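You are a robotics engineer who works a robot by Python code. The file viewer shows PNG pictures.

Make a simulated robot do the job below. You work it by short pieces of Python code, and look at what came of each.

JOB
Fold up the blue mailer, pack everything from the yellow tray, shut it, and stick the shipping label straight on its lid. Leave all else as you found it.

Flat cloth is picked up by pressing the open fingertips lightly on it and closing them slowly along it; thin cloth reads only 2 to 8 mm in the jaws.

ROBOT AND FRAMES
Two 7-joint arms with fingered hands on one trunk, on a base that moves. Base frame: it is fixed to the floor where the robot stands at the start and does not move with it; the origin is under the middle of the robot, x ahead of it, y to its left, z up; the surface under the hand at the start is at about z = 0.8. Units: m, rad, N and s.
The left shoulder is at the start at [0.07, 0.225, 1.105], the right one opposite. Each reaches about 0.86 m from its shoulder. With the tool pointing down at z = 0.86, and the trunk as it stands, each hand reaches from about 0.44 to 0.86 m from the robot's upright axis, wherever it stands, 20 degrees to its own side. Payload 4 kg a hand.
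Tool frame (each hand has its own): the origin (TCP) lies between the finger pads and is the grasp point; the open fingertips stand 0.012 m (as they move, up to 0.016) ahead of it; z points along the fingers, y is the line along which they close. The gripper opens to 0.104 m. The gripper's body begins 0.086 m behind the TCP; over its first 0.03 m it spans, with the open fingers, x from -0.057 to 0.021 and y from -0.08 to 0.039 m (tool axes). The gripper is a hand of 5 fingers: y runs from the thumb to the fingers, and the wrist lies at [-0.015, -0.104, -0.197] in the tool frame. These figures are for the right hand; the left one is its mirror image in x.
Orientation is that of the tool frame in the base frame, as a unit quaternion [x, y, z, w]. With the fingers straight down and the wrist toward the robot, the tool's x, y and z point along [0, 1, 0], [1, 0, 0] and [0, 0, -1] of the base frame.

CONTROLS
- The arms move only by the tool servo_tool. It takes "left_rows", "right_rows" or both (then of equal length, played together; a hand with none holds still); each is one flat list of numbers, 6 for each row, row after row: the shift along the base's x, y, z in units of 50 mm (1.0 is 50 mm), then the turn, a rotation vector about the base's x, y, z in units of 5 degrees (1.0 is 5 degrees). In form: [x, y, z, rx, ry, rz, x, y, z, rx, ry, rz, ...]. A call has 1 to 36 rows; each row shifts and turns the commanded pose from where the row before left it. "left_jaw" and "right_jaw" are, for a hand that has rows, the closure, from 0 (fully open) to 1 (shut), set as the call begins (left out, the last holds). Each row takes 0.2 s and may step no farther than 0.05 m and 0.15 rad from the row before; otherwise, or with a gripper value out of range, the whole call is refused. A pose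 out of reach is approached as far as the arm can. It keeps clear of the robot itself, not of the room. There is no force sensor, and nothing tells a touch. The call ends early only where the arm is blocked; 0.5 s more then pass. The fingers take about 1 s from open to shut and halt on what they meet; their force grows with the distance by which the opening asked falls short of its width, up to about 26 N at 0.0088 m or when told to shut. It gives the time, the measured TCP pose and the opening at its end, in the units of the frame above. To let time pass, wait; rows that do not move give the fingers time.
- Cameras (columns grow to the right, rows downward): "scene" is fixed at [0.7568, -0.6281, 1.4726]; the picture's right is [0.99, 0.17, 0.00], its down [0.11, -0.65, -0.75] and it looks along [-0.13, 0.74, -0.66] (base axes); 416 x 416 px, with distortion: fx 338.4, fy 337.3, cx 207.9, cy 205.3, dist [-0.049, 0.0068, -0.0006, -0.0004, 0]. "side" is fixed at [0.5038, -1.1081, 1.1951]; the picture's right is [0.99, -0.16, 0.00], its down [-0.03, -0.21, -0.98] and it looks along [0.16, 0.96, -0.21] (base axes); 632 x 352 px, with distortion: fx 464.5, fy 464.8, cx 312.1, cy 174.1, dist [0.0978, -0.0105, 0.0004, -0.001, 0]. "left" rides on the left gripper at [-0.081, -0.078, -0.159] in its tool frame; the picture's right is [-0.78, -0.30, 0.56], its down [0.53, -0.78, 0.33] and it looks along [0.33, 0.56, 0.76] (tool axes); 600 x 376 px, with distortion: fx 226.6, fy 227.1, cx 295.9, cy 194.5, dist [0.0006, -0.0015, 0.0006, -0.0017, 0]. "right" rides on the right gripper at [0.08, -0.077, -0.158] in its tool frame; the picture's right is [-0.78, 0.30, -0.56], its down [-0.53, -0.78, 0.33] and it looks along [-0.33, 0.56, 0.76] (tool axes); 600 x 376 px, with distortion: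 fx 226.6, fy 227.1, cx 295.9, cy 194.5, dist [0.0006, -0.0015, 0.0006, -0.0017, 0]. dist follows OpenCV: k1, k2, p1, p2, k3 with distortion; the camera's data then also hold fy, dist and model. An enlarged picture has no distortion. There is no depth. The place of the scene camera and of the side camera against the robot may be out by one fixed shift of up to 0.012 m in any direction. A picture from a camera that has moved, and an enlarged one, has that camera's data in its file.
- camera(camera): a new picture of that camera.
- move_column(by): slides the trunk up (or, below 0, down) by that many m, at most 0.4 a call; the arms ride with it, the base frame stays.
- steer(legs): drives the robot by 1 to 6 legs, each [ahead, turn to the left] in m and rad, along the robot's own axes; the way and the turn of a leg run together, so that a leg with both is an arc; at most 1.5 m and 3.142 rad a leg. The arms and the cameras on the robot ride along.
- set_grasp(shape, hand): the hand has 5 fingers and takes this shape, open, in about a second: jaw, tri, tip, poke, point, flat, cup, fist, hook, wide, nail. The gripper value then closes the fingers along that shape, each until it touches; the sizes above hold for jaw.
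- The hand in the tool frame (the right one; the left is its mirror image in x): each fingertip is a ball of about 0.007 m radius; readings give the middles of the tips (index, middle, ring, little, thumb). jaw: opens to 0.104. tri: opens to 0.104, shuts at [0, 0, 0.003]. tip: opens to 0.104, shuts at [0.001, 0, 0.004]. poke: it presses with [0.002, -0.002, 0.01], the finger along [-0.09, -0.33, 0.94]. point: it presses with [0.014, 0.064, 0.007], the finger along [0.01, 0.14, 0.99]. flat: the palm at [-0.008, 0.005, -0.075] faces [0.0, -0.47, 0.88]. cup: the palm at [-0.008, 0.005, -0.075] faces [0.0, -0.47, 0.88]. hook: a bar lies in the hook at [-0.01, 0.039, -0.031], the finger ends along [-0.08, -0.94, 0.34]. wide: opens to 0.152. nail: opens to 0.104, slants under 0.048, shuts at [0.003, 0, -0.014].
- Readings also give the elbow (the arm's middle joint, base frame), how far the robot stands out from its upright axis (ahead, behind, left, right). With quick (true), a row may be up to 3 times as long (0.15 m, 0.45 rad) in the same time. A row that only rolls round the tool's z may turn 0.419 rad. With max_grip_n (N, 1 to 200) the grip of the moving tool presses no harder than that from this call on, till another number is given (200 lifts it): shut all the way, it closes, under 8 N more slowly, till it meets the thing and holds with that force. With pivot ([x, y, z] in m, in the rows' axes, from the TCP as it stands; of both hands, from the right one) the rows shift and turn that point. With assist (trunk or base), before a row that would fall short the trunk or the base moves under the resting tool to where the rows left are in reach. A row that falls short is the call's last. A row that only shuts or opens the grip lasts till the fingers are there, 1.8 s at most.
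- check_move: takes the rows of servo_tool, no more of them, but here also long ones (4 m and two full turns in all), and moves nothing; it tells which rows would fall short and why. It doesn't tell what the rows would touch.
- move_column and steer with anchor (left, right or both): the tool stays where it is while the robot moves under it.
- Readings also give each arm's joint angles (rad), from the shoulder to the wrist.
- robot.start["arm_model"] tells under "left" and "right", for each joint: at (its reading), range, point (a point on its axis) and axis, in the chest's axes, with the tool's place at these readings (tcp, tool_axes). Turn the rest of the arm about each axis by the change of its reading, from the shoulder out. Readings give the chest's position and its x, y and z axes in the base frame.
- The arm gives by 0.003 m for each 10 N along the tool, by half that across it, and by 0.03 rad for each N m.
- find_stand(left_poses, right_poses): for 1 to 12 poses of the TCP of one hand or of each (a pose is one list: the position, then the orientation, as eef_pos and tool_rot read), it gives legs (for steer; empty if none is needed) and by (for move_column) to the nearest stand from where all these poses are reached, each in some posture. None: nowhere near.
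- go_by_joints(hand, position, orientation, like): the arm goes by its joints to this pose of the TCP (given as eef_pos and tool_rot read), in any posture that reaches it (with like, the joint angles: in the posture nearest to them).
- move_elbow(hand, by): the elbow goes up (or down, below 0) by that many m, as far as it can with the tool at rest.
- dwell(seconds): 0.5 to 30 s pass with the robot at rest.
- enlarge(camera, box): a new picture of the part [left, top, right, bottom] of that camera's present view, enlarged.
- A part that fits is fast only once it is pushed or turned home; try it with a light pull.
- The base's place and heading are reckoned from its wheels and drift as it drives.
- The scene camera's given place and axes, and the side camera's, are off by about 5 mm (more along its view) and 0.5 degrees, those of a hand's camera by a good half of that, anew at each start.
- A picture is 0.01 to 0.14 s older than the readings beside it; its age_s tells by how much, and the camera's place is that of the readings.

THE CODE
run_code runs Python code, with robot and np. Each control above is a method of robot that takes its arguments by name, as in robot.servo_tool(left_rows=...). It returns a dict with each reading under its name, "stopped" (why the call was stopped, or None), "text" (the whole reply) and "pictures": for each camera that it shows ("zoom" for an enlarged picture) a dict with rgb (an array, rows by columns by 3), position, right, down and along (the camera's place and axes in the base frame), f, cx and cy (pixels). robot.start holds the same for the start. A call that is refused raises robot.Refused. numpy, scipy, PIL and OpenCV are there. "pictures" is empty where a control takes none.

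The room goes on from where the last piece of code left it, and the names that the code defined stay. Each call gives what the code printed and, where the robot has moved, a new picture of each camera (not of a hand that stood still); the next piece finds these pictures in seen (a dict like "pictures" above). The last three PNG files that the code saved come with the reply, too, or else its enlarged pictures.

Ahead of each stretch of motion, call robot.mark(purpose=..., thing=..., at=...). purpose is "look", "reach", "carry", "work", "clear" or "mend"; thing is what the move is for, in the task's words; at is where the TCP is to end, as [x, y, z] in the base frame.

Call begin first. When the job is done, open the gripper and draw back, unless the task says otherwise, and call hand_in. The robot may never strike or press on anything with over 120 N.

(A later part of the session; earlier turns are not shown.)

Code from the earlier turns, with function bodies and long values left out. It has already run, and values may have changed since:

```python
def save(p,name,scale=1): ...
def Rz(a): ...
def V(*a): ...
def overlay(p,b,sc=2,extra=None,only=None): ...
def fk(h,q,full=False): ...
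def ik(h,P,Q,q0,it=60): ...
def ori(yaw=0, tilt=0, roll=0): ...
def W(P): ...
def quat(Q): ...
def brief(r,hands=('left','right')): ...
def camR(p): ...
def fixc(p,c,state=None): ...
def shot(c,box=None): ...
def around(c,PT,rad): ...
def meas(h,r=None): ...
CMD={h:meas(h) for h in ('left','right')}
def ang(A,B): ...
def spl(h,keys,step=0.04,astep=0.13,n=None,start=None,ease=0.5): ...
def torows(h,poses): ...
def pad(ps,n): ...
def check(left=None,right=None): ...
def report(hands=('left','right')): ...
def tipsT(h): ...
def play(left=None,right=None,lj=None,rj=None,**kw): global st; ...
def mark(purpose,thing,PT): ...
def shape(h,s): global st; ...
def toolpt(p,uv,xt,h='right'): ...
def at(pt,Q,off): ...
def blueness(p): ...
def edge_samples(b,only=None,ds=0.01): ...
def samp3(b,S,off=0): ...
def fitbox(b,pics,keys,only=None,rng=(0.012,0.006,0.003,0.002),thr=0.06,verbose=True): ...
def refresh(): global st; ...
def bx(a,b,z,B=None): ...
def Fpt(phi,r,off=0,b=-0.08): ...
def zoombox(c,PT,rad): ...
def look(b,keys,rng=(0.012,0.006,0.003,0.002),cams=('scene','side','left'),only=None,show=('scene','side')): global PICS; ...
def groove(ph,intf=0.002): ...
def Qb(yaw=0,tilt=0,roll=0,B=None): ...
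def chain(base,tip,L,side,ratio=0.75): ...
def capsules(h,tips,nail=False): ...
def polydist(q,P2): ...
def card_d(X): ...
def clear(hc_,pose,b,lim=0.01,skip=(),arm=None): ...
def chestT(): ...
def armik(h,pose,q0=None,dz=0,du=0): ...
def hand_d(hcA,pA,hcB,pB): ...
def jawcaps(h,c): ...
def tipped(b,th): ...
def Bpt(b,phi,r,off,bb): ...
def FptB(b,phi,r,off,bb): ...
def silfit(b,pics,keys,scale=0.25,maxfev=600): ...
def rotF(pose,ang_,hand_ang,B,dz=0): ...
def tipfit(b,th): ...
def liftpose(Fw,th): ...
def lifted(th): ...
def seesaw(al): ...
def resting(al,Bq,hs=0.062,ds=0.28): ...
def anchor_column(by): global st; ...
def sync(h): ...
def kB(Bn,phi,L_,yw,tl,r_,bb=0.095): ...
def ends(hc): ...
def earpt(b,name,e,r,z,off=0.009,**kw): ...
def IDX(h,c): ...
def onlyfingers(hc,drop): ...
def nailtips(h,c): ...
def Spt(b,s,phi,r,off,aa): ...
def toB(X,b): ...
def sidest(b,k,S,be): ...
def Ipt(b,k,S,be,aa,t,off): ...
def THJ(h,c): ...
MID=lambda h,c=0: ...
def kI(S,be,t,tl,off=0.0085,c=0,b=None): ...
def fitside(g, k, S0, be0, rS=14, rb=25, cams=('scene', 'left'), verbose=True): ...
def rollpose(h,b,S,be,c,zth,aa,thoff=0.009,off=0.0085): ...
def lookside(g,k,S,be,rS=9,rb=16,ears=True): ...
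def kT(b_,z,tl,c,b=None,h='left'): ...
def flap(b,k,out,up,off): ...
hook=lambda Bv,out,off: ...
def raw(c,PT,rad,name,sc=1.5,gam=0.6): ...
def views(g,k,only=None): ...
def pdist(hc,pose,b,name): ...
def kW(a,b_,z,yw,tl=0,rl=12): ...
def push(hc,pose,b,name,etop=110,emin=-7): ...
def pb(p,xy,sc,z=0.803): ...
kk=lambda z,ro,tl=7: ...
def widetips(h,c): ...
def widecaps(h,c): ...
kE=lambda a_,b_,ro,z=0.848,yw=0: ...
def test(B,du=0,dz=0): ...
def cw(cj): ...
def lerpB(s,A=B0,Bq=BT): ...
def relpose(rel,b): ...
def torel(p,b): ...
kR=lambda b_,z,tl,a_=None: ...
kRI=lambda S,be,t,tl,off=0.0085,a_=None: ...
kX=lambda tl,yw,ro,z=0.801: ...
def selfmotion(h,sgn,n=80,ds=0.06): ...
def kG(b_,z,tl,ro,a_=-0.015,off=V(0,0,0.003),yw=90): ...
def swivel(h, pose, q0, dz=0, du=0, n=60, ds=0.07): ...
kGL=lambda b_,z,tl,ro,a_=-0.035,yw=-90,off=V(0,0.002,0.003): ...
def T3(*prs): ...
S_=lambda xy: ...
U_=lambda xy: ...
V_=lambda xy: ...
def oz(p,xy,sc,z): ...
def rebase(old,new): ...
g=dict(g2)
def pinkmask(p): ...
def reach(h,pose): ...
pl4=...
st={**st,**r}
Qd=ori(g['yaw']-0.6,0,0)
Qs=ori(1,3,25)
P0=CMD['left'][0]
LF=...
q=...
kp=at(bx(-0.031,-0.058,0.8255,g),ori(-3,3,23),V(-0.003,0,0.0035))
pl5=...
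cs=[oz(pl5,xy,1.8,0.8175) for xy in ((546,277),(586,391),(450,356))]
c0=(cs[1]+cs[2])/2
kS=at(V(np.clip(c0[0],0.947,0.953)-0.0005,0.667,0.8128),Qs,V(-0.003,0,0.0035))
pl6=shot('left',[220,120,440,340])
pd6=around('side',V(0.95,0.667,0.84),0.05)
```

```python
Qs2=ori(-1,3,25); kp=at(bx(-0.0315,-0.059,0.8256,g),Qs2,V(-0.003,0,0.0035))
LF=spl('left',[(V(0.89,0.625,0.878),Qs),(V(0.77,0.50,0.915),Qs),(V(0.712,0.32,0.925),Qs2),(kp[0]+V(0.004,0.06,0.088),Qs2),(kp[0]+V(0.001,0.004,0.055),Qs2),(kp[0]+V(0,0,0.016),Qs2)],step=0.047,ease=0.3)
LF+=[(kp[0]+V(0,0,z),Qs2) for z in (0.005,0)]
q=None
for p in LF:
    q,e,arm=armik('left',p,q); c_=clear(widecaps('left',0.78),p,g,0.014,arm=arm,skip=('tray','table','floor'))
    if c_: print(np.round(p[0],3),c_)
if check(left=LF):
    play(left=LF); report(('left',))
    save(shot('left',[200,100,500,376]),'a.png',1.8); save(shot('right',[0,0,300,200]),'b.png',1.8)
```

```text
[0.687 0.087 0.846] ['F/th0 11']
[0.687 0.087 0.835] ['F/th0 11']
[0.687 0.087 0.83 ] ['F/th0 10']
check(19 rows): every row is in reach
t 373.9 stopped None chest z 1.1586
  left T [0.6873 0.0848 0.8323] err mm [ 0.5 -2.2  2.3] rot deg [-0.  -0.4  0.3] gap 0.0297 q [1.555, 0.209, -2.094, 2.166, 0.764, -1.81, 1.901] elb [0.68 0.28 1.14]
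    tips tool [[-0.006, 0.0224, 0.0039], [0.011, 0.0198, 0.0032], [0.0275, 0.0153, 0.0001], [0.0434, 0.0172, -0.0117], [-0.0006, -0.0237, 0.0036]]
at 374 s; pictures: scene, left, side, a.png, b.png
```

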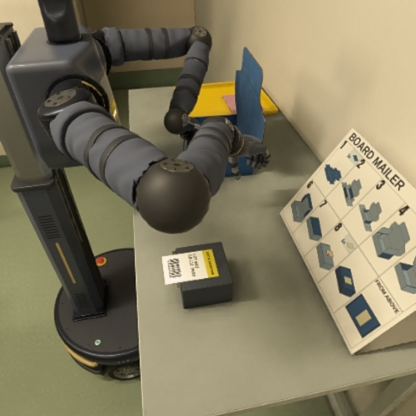

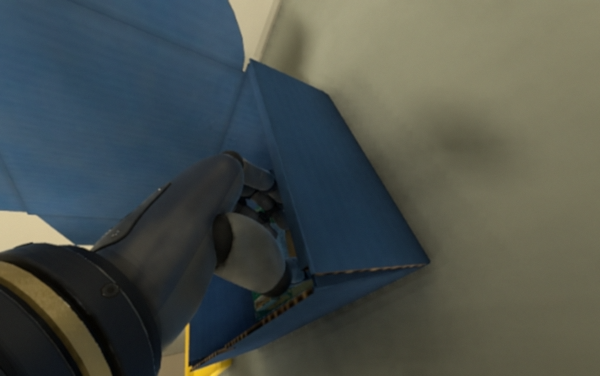

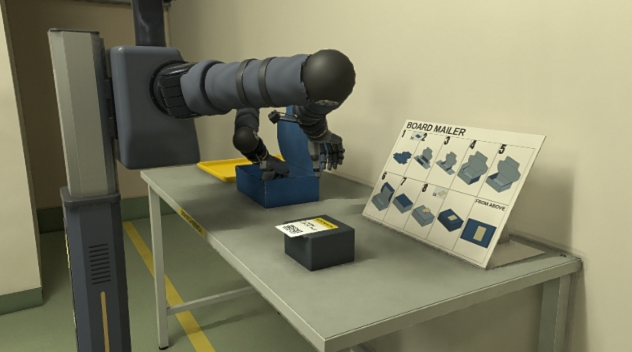

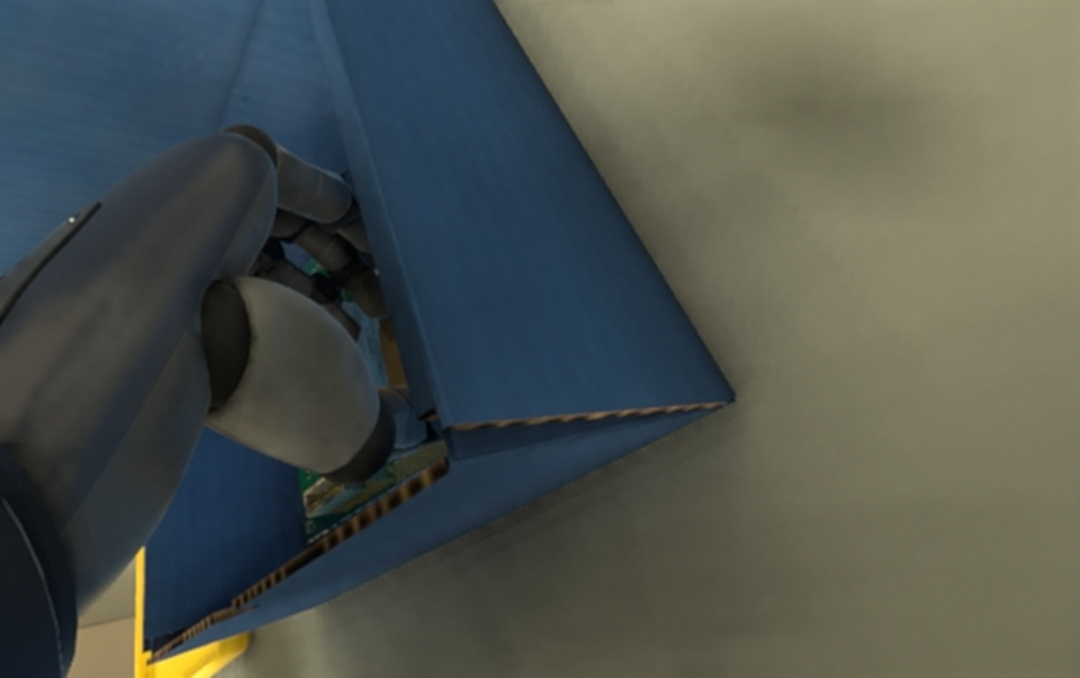

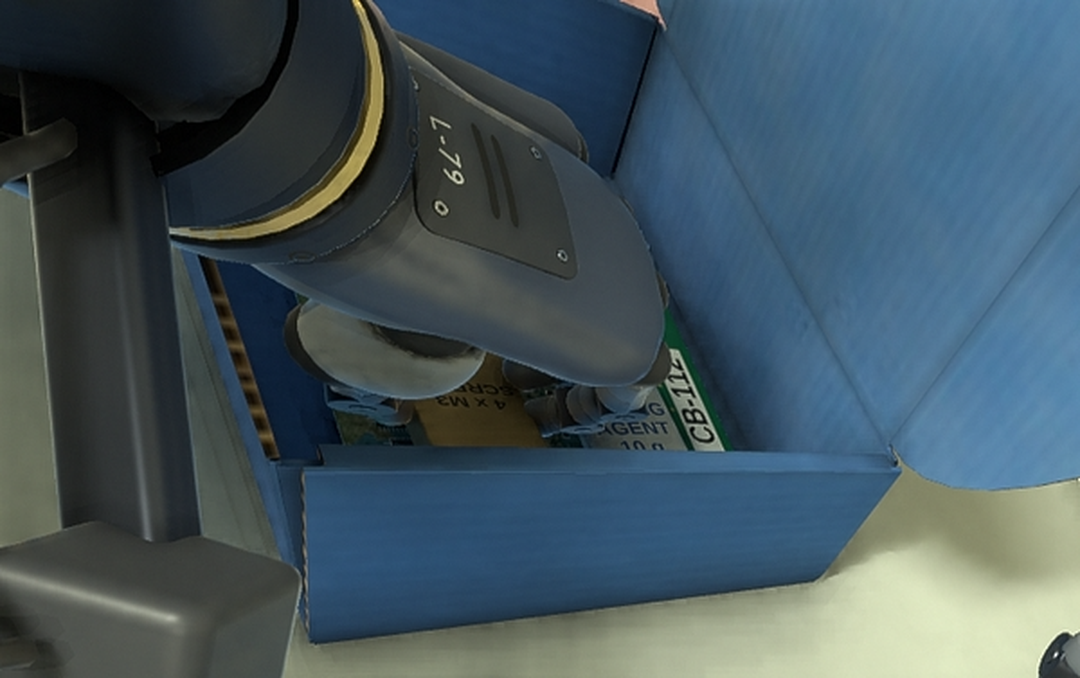

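```python
P0=CMD['left'][0]
Qw=ori(1.5,-2.5,0); offM=V(0.011,0.083,-0.013)
def kW(ufar,vc,z): return at(V(ufar+0.0062,vc+0.008,z),Qw,offM)
L1=[CMD['left']]+spl('left',[(P0+V(0.001,0.0,0.04),Qs2),(P0+V(0.004,0.04,0.088),ori(-1,2,20)),(V(0.695,0.26,0.925),ori(0,1,12))],step=0.045,ease=0.2)
kB=kW(0.9835+0.005,0.5075,0.845)
L2=spl('left',[(V(0.705,0.38,0.92),ori(0.5,0,6)),(V(0.76,0.475,0.895),ori(1,-1,2)),(V(0.87,0.503,0.862),Qw),kB],step=0.047,ease=0.3,start=L1[-1])
q=None
for i,p in enumerate(L1+L2):
    q,e,arm=armik('left',p,q); c_=clear(widecaps('left',0.72 if i<len(L1) else 0),p,g,0.012,arm=arm,skip=('tray','table','floor'))
    if c_: print(i,np.round(p[0],3),c_)
if check(left=L1+L2):
    mark('clear','box of screws',L1[-1][0]); play(left=L1,lj=0.715,max_grip_n=16)
    mark('reach','pink foam sheet in the tray',kW(0.9885,0.5075,0.8125)[0]); play(left=L2,lj=0.0); report(('left',)); print(np.round(tipsT('left'),4))
    pl7=shot('left',[190,100,480,376]); save(pl7,'a.png',1.8)
    ps7=around('scene',V(0.70,0.5,0.82),0.13); save(ps7,'b.png',2.4); save(shot('right',[0,0,300,200]),'c.png',1.8)
```

```text
0 [0.687 0.087 0.83 ] ['F/th0 8']
check(17 rows): every row is in reach
t 379.9 stopped None chest z 1.16
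  left T [0.9132 0.5016 0.8359] err mm [ 1.7 -0.8  0.3] rot deg [-0.3 -0.2  1. ] gap 0.1515 q [1.611, 1.051, -2.073, 1.145, 1.717, -0.555, 0.133] elb [0.53 0.5  1.16]
    tips tool [[-0.0063, 0.0826, -0.0133], [0.0122, 0.0831, -0.0121], [0.0278, 0.0846, -0.0178], [0.0461, 0.0769, -0.0368], [-0.001, -0.0842, -0.015]]
[[0.9965 0.499  0.8459]
 [0.9961 0.5174 0.8446]
 [0.9971 0.5331 0.8502]
 [0.9894 0.5512 0.8694]
 [0.8298 0.497  0.8543]]
at 380 s; pictures: scene, left, side, a.png, b.png, c.png
```

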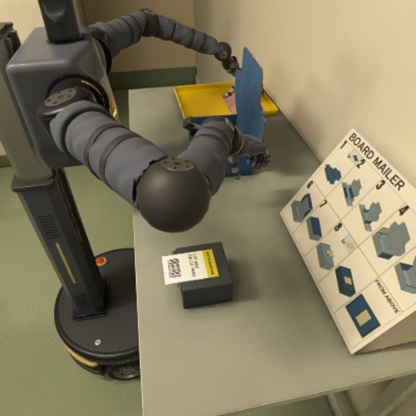

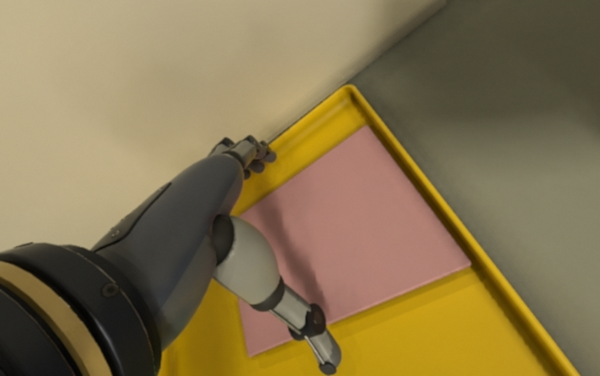

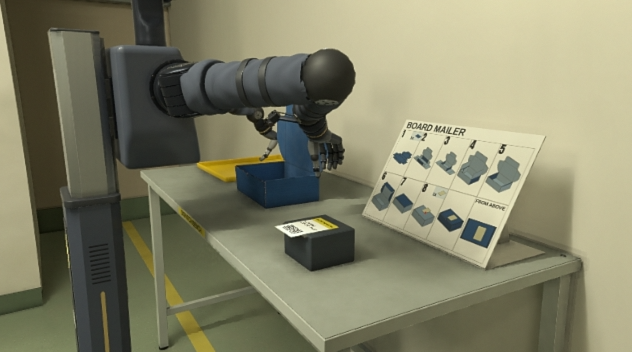

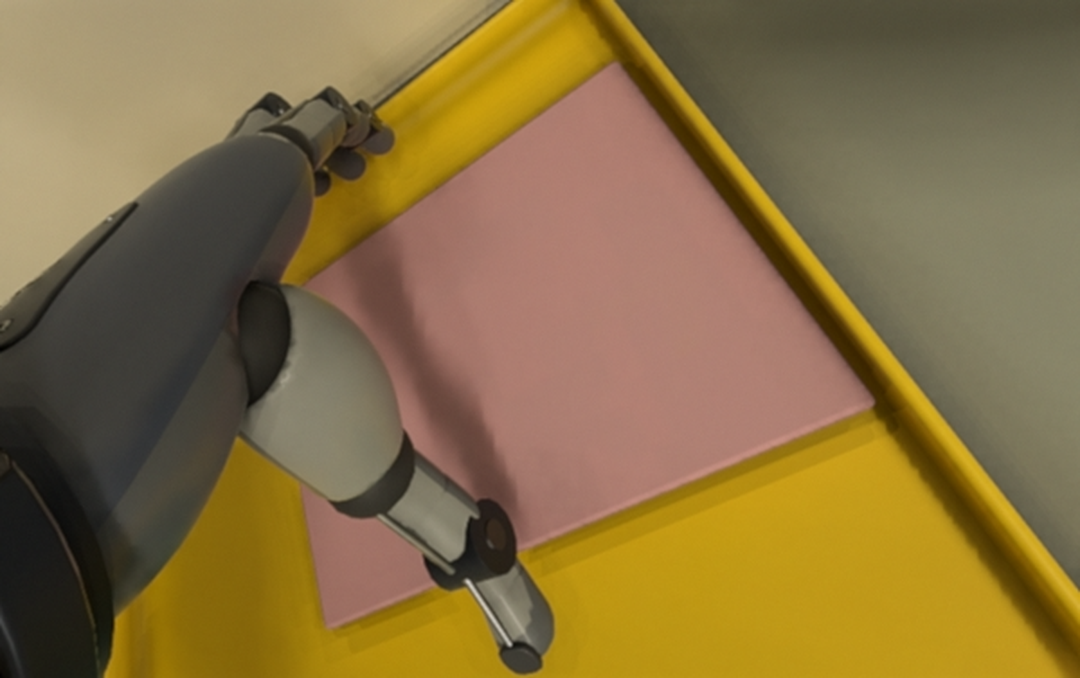

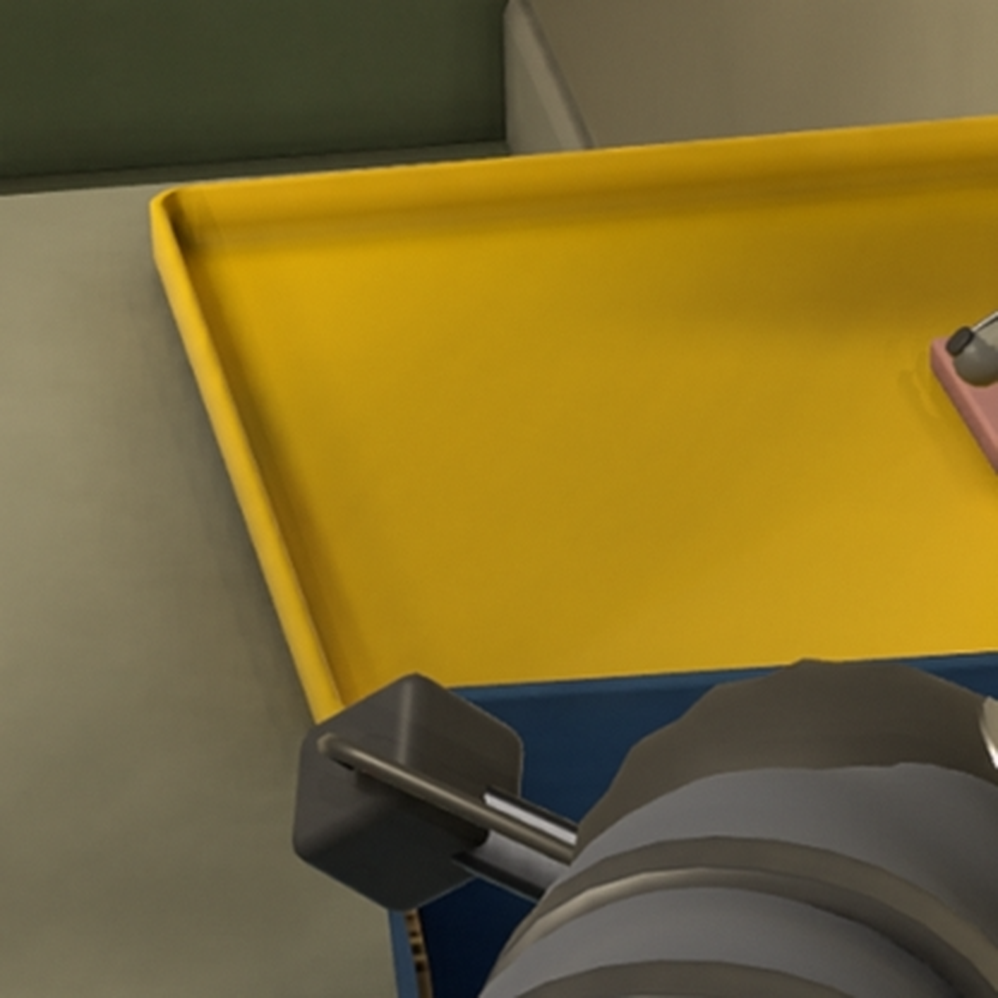

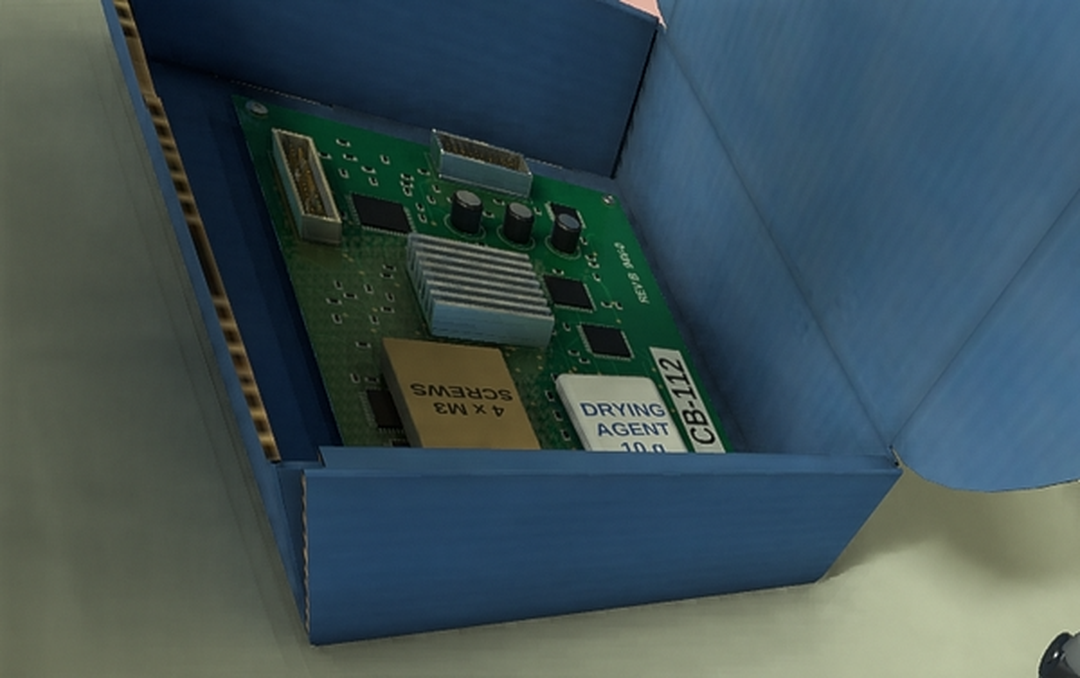

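```python
fc=[oz(pl7,xy,1.8,0.813) for xy in ((874,400),(616,62),(328,627),(306,283))]; print(fc)
for xy in ((152,215),(200,372),(318,715),(165,215),(212,372),(333,705)): print('rim',oz(ps7,xy,2.4,0.822))
for xy in ((195,255),(345,700)): print('floor edge',oz(ps7,xy,2.4,0.803))
print(T3((pl7,(328,627),1.8),(ps7,(932,341),2.4)))
ufar=(fc[1][0]+fc[3][0])/2+0.0005; vc=(fc[1][1]+fc[2][1])/2; print(ufar,vc)
```

```text
[array([0.8483, 0.4026, 0.813 ]), array([0.9859, 0.4083, 0.813 ]), array([0.8404, 0.5999, 0.813 ]), array([0.9795, 0.5795, 0.813 ])]
rim [0.631  0.7071 0.822 ]
rim [0.6317 0.5989 0.822 ]
rim [0.6362 0.3957 0.822 ]
rim [0.6347 0.7064 0.822 ]
rim [0.635  0.5983 0.822 ]
rim [0.6406 0.4002 0.822 ]
floor edge [0.6442 0.7214 0.803 ]
floor edge [0.6484 0.4388 0.803 ]
(array([0.84  , 0.6   , 0.8132]), array([0.5, 0.5]))
0.9832 0.5041
at 380 s; pictures: none, as the robot has not moved
```

```python
Qw=ori(1.0,-2.5,1.5)
LF=[kW(0.9875,0.504,z) for z in (0.826,0.8150)]+[kW(0.981,0.504,0.8130)]
LF+=spl('left',[kW(0.8245,0.512,0.8130)],step=0.035,start=LF[-1],ease=0.6)+[kW(0.8235,0.512,0.8108)]
print(np.round(LF[-1][0],4))
if check(left=LF):
    mark('carry','pink foam sheet, drawn to the front of the tray',LF[-1][0])
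    play(left=LF); report(('left',)); print(np.round(tipsT('left'),4))
    sa=around('scene',V(0.75,0.51,0.825),0.105); save(sa,'a.png',2.6)
    play(left=[LF[-1]],lj=0.25,max_grip_n=3); report(('left',)); print(np.round(tipsT('left'),4))
    sb=around('scene',V(0.75,0.51,0.825),0.105); save(sb,'b.png',2.6)
    f0=shot('left',[215,100,500,376]); save(f0,'c.png',1.8)
```

```text
[0.7464 0.5078 0.8011]
check(10 rows): every row is in reach
t 382.5 stopped None chest z 1.16
  left T [0.7459 0.5053 0.8022] err mm [-0.5 -2.5  1.1] rot deg [-0.1 -0.1  0.9] gap 0.1515 q [1.621, 1.531, -2.117, 1.745, 1.14, -0.527, 0.501] elb [0.38 0.55 1.15]
    tips tool [[-0.0063, 0.0826, -0.0133], [0.0122, 0.0831, -0.0121], [0.0278, 0.0846, -0.0178], [0.0461, 0.0769, -0.0368], [-0.001, -0.0842, -0.015]]
[[0.8292 0.5016 0.8118]
 [0.829  0.5201 0.811 ]
 [0.8303 0.5356 0.8171]
 [0.8228 0.5532 0.8368]
 [0.6626 0.5011 0.8207]]
t 383.4 stopped None chest z 1.16
  left T [0.7489 0.5042 0.8061] err mm [ 2.5 -3.6  5. ] rot deg [-0.1 -0.8  0.8] gap 0.1395 q [1.625, 1.536, -2.112, 1.751, 1.133, -0.524, 0.504] elb [0.38 0.56 1.15]
    tips tool [[-0.0055, 0.0729, -0.006], [0.0112, 0.0778, -0.0063], [0.0279, 0.0711, -0.006], [0.0434, 0.0661, -0.025], [-0.0002, -0.0784, -0.0112]]
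[[0.8221 0.5009 0.8098]
 [0.8265 0.5178 0.8103]
 [0.8193 0.5342 0.8106]
 [0.8144 0.5491 0.8301]
 [0.671  0.5012 0.8196]]
at 383 s; pictures: scene, left, side, a.png, b.png, c.png
```

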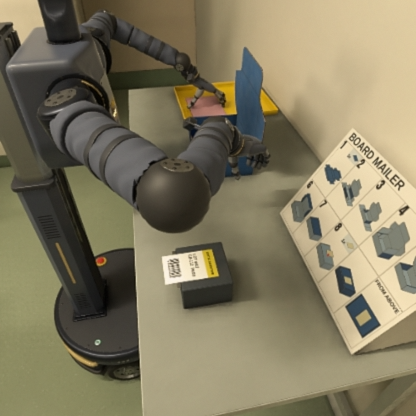

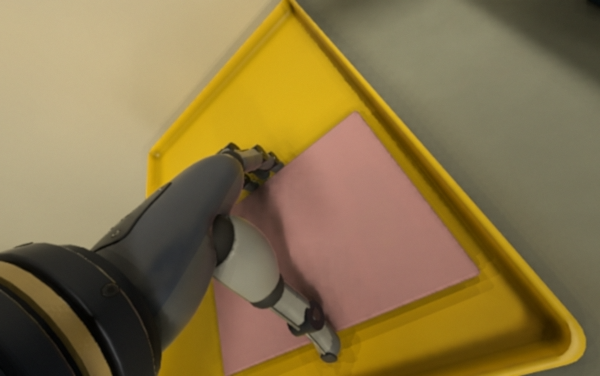

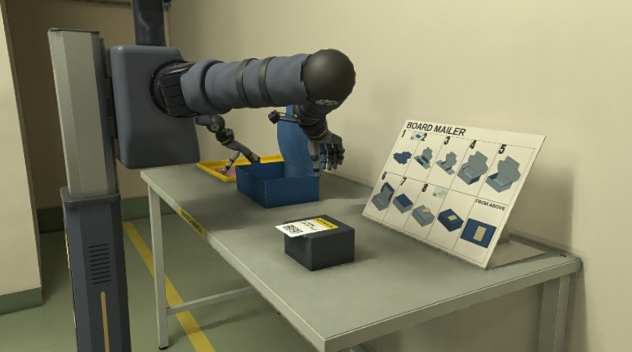

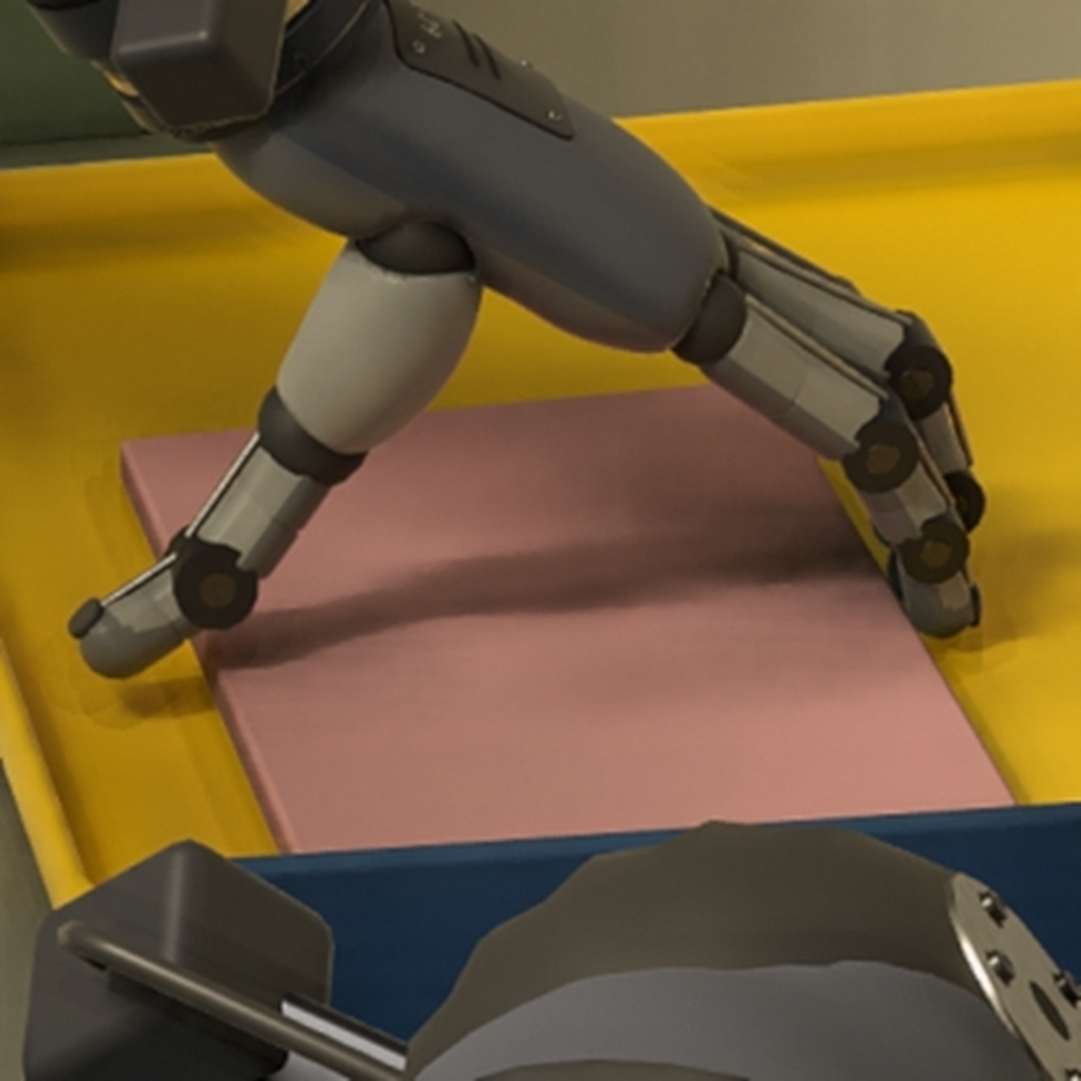

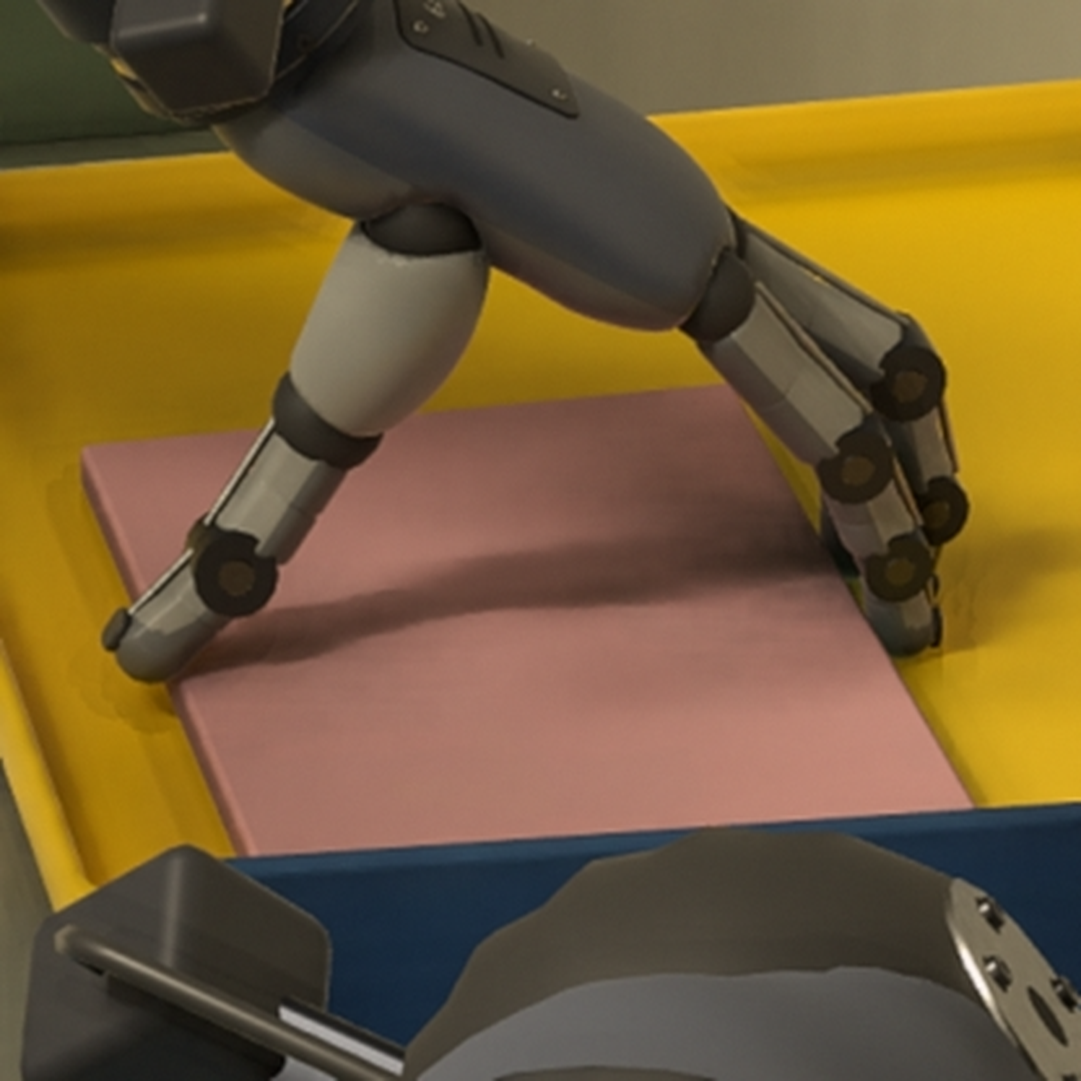

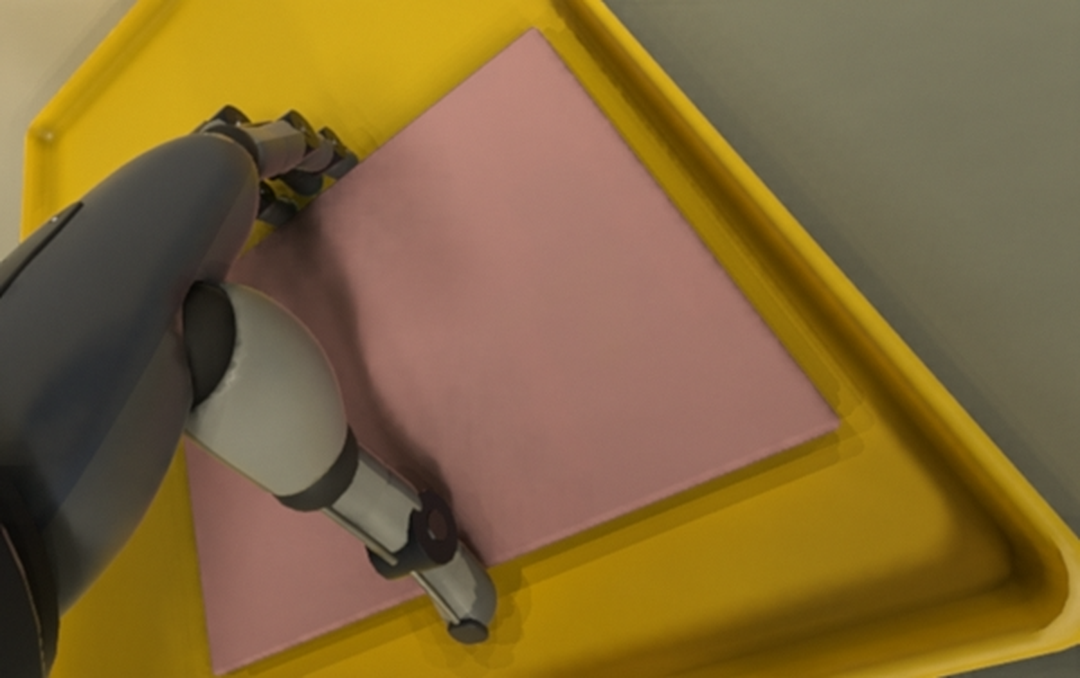

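```python
fc=[oz(f0,xy,1.8,0.813) for xy in ((838,425),(215,673),(533,28),(235,262))]; print(fc)
fyaw=np.degrees(np.arctan2(-(fc[1][0]-fc[0][0]),fc[1][1]-fc[0][1])); un=(fc[0][0]+fc[1][0])/2; vn=(fc[0][1]+fc[1][1])/2; print('yaw',fyaw,'near mid',un,vn)
offT=V(0,-0.077,-0.009)
def kT(du,z,tl): return at(V(un-0.0086+du,vn-0.001,z),ori(fyaw-0.8,tl,1.0),offT)
for tl in (6,0.3):
    p=kT(0.003,0.8106,tl); print(np.round(p[0],4),np.round(p[0]+np.array([[-0.006,0.0768,-0.009],[0.011,0.0768,-0.0075],[0.027,0.0768,-0.0105]])@p[1].T,4))
print(CMD['left'][0],CMD['left'][0]+CMD['left'][1]@offT)
```

```text
[array([0.6757, 0.4095, 0.813 ]), array([0.6699, 0.6062, 0.813 ]), array([0.8139, 0.4139, 0.813 ]), array([0.8094, 0.5652, 0.813 ])]
yaw 1.6889642105852922 near mid 0.6728000000000001 0.5078499999999999
[0.7447 0.5081 0.8097] [[0.8202 0.5029 0.8266]
 [0.8201 0.52   0.8254]
 [0.8196 0.5359 0.8286]]
[0.7442 0.5082 0.802 ] [[0.8211 0.5032 0.8113]
 [0.8208 0.5202 0.8101]
 [0.8206 0.5362 0.8134]]
[0.74641229 0.50779354 0.80114805] [0.66989545 0.5061346  0.81349394]
at 383 s; pictures: none, as the robot has not moved
```

```python
LF=[kT(0.005,0.823,1.5),kT(-0.002,0.823,5),kT(-0.004,0.815,6),kT(-0.004,0.8108,6),kT(0.001,0.8108,6),kT(0.003,0.8108,4.5),kT(0.003,0.8108,2.2),kT(0.003,0.8108,0.4)]
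if check(left=LF):
    mark('reach','pink foam sheet in the tray',LF[-1][0])
    play(left=LF,lj=0.085,max_grip_n=16); report(('left',)); print(np.round(tipsT('left'),4))
    sa=around('scene',V(0.745,0.51,0.825),0.1); save(sa,'a.png',2.6)
    f0=shot('left',[215,100,500,376]); save(f0,'c.png',1.8)
```

```text
check(8 rows): every row is in reach
t 385.5 stopped None chest z 1.16
  left T [0.7447 0.5056 0.8046] err mm [ 0.4 -2.6  2.3] rot deg [-0.1 -0.3  0.3] gap 0.1395 q [1.599, 1.564, -2.108, 1.763, 1.098, -0.459, 0.518] elb [0.37 0.56 1.15]
    tips tool [[-0.0064, 0.0782, -0.0096], [0.0103, 0.0777, -0.008], [0.026, 0.0772, -0.0124], [0.0435, 0.0729, -0.0321], [0.0006, -0.0781, -0.0086]]
[[0.8229 0.5007 0.815 ]
 [0.822  0.5174 0.8137]
 [0.8212 0.533  0.8183]
 [0.8163 0.5501 0.8382]
 [0.6665 0.5045 0.8123]]
at 385 s; pictures: scene, left, side, a.png, c.png
```

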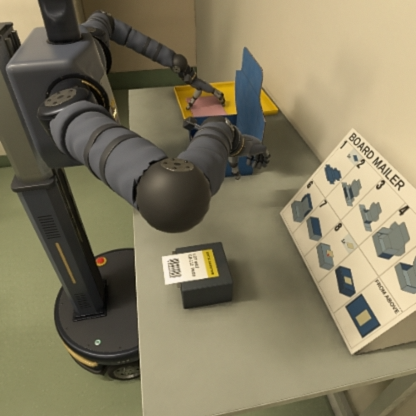

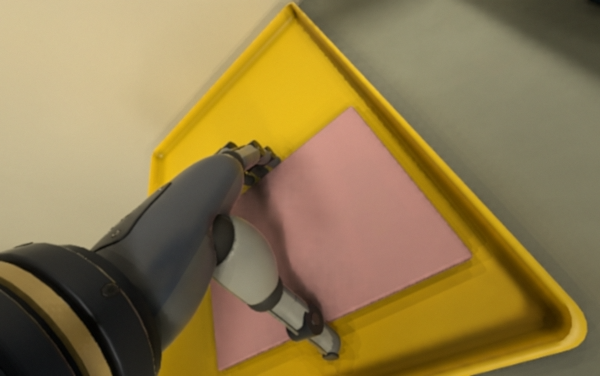

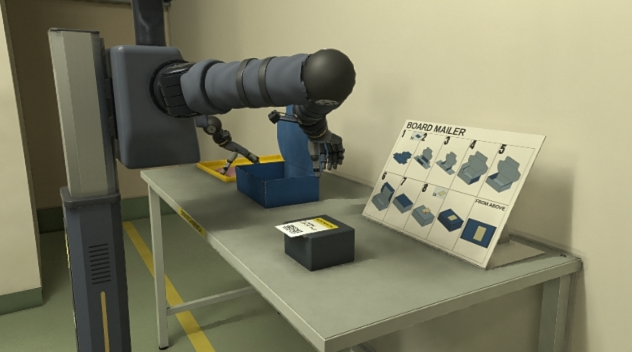

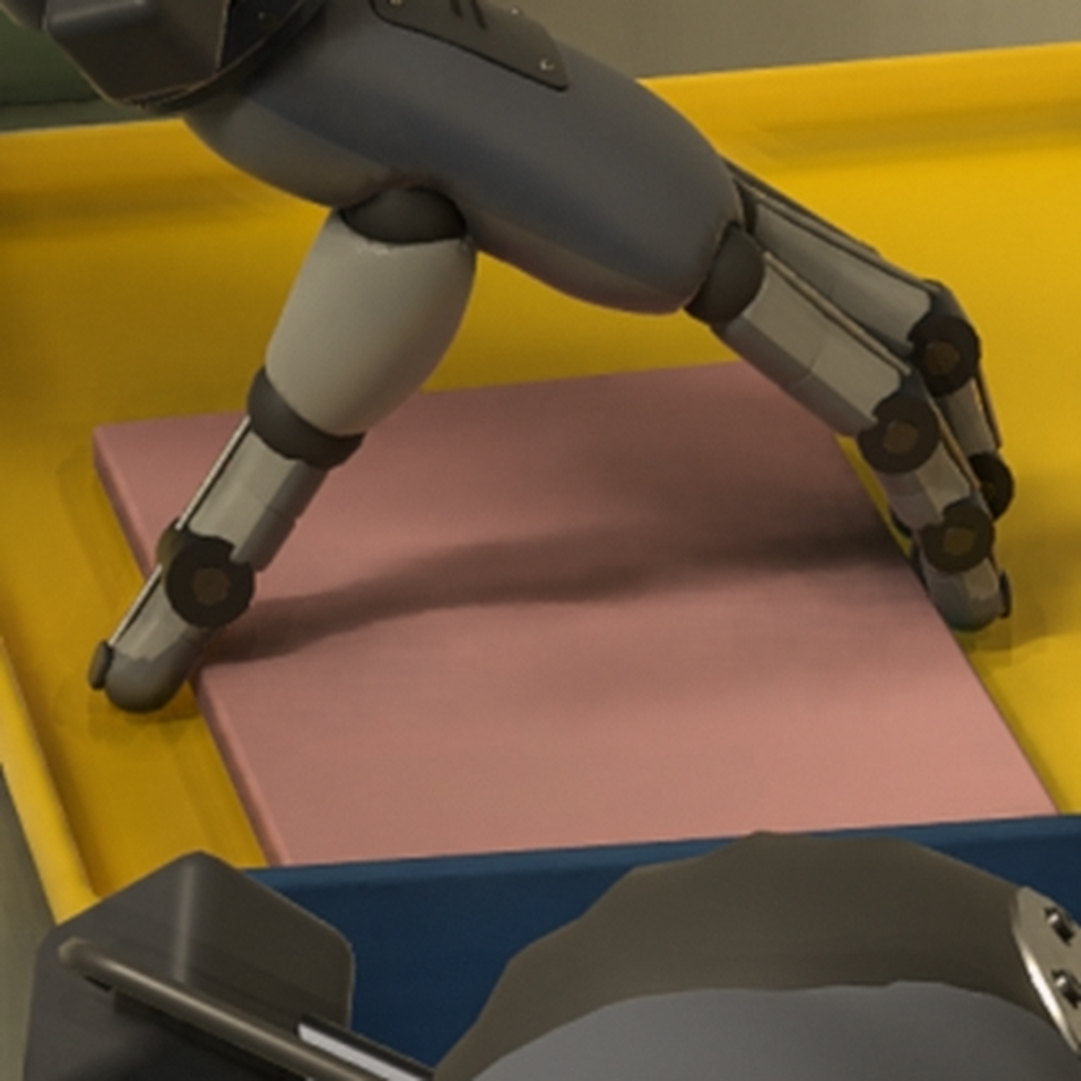

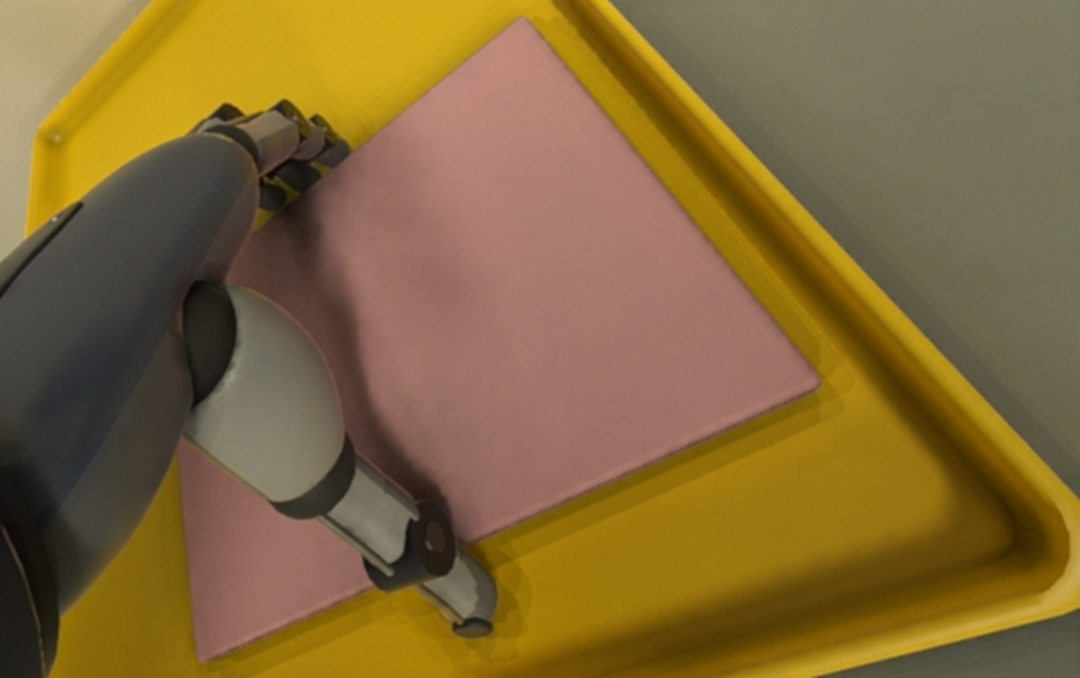

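```python
def kT(du,z,tl,ro=-2.5,dv=0): return at(V(un-0.0086+du,vn-0.001+dv,z),ori(fyaw-0.8,tl,ro),offT)
k0=kT(0.003,0.8112,-0.9)
play(left=[kT(0.003,0.811,-0.3,-1),k0]); report(('left',)); print(np.round(tipsT('left'),4))
play(left=[k0],lj=0.17,max_grip_n=3); report(('left',)); print(np.round(tipsT('left'),4))
sa=around('scene',V(0.745,0.51,0.825),0.1); save(sa,'a.png',2.6)
f0=shot('left',[215,100,500,376]); save(f0,'c.png',1.8)
```

```text
t 386.4 stopped None chest z 1.1592
  left T [0.7441 0.5056 0.8045] err mm [ 0.1 -2.   3.5] rot deg [ 0.1 -0.8  0.6] gap 0.1394 q [1.597, 1.56, -2.103, 1.723, 1.281, -0.44, 0.375] elb [0.37 0.56 1.15]
    tips tool [[-0.0058, 0.0756, -0.0086], [0.0115, 0.0768, -0.0084], [0.026, 0.0772, -0.0124], [0.0435, 0.0729, -0.0321], [0.0006, -0.0781, -0.0086]]
[[0.8198 0.5021 0.8133]
 [0.8206 0.5194 0.8123]
 [0.8206 0.534  0.8157]
 [0.8159 0.5522 0.8347]
 [0.666  0.5046 0.8131]]
t 387.1 stopped None chest z 1.1592
  left T [0.7441 0.505  0.804 ] err mm [ 0.  -2.6  3. ] rot deg [ 0.2 -1.1  0.4] gap 0.1412 q [1.595, 1.562, -2.103, 1.724, 1.274, -0.433, 0.38] elb [0.37 0.56 1.15]
    tips tool [[-0.0058, 0.0756, -0.0086], [0.0113, 0.0758, -0.0069], [0.0278, 0.0736, -0.0092], [0.0429, 0.0683, -0.0272], [-0.0001, -0.0788, -0.0105]]
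[[0.8198 0.5012 0.8131]
 [0.8196 0.5182 0.8107]
 [0.817  0.5348 0.8123]
 [0.8113 0.5505 0.8297]
 [0.6653 0.5036 0.8142]]
at 387 s; pictures: scene, left, side, a.png, c.png
```

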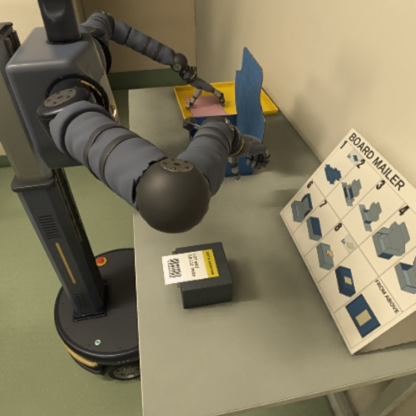

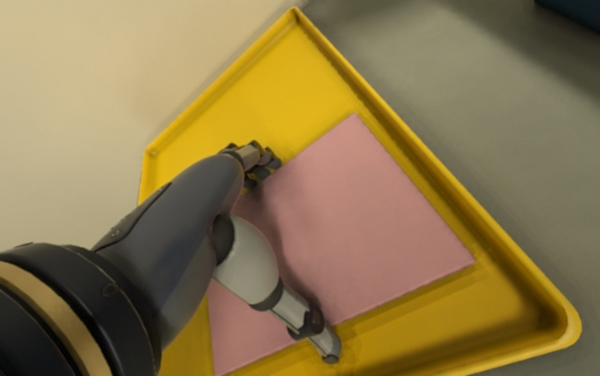

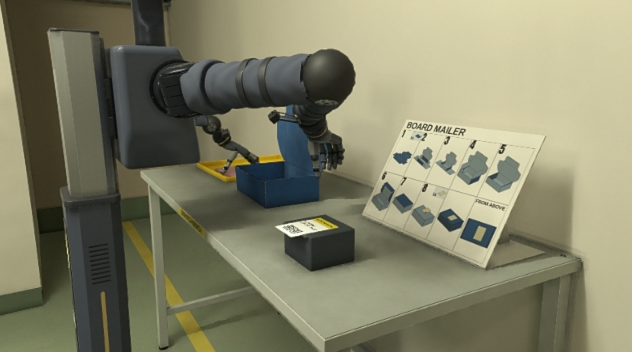

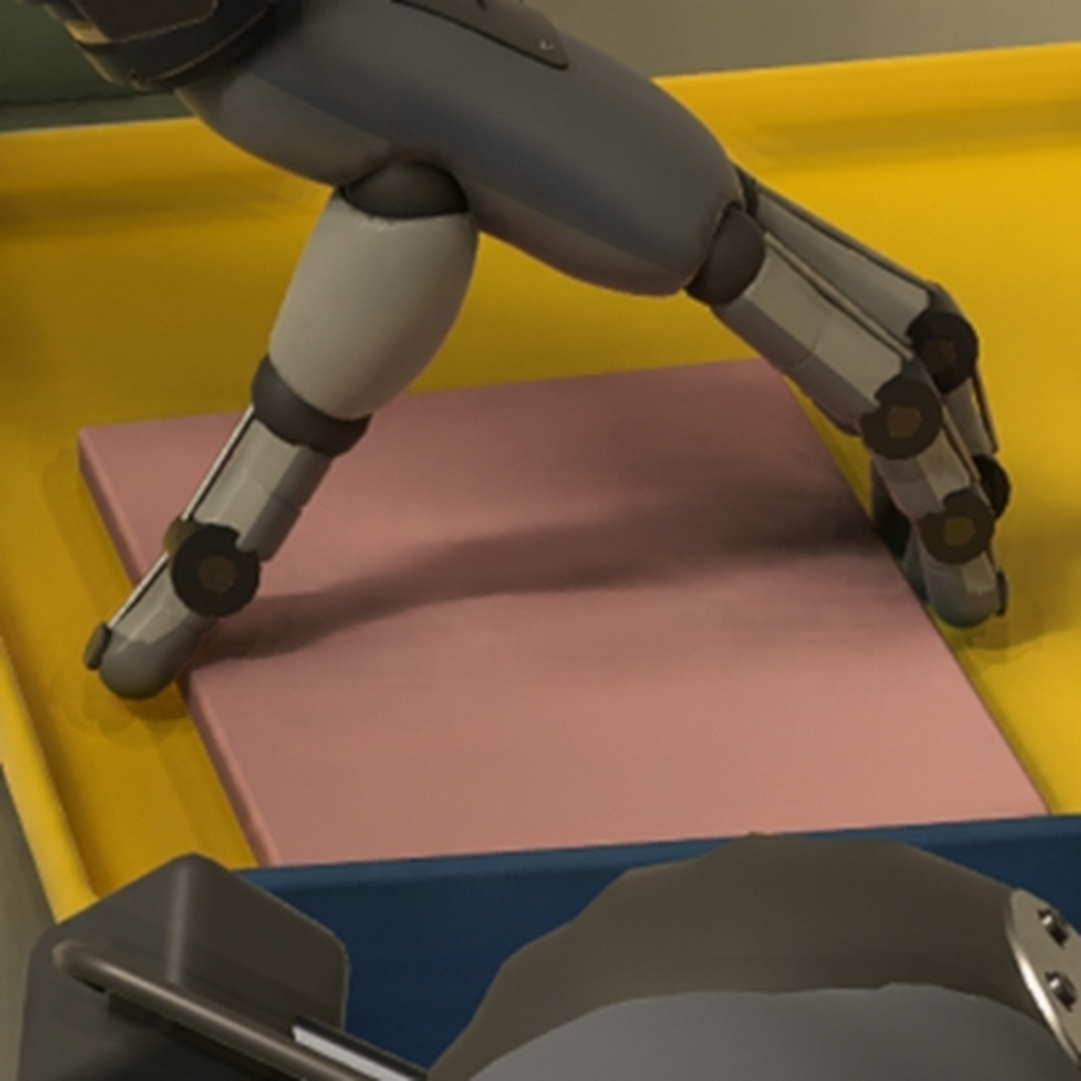

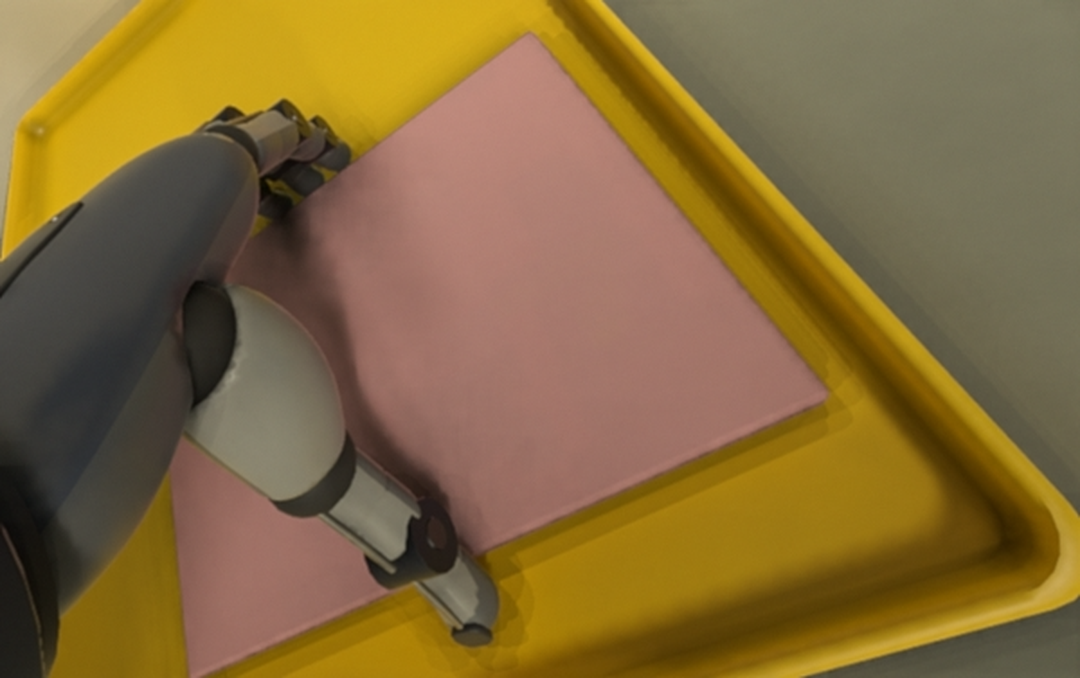

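```python
offF=V(0.011,0.0755,-0.007); pF=CMD['left'][0]+CMD['left'][1]@offF; print(pF)
def kV(du,dz,tl,dv=0): return at(pF+V(du,dv,dz),ori(fyaw-0.8,tl,-2.5),offF)
LF=[kV(0,0.0015,-0.2),kV(0,0.0035,-0.3),kV(0,0.0045,-1.8),kV(0,0.005,-4.5),kV(0,0.005,-8),kV(-0.002,0.005,-12)]
mark('carry','pink foam sheet, near edge up over the rim',kV(-0.075,0.005,-12)[0])
play(left=LF,lj=0.3,max_grip_n=7); report(('left',)); print(np.round(tipsT('left'),4))
s1=around('scene',V(0.735,0.51,0.83),0.1); save(s1,'a.png',2.6)
f1=shot('left',[215,100,500,376]); save(f1,'c.png',1.8)
save(around('side',V(0.68,0.5,0.83),0.06),'b.png',1.6)
```

```text
[0.8194639  0.52001174 0.80632925]
t 388.8 stopped None chest z 1.1592
  left T [0.7445 0.507  0.8217] err mm [ 2.2 -1.3  1. ] rot deg [ 0.2 -0.7  0.8] gap 0.13 q [1.642, 1.489, -2.035, 1.648, 1.482, -0.731, 0.232] elb [0.39 0.55 1.15]
    tips tool [[-0.0063, 0.0687, -0.0053], [0.0108, 0.0736, -0.0051], [0.0277, 0.0716, -0.0078], [0.042, 0.0647, -0.0241], [0.0002, -0.0646, -0.0029]]
[[0.8131 0.5023 0.8137]
 [0.8174 0.5195 0.8118]
 [0.8154 0.5365 0.8142]
 [0.8114 0.5513 0.831 ]
 [0.6818 0.5059 0.8372]]
at 390 s; pictures: scene, left, side, a.png, c.png, b.png
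```

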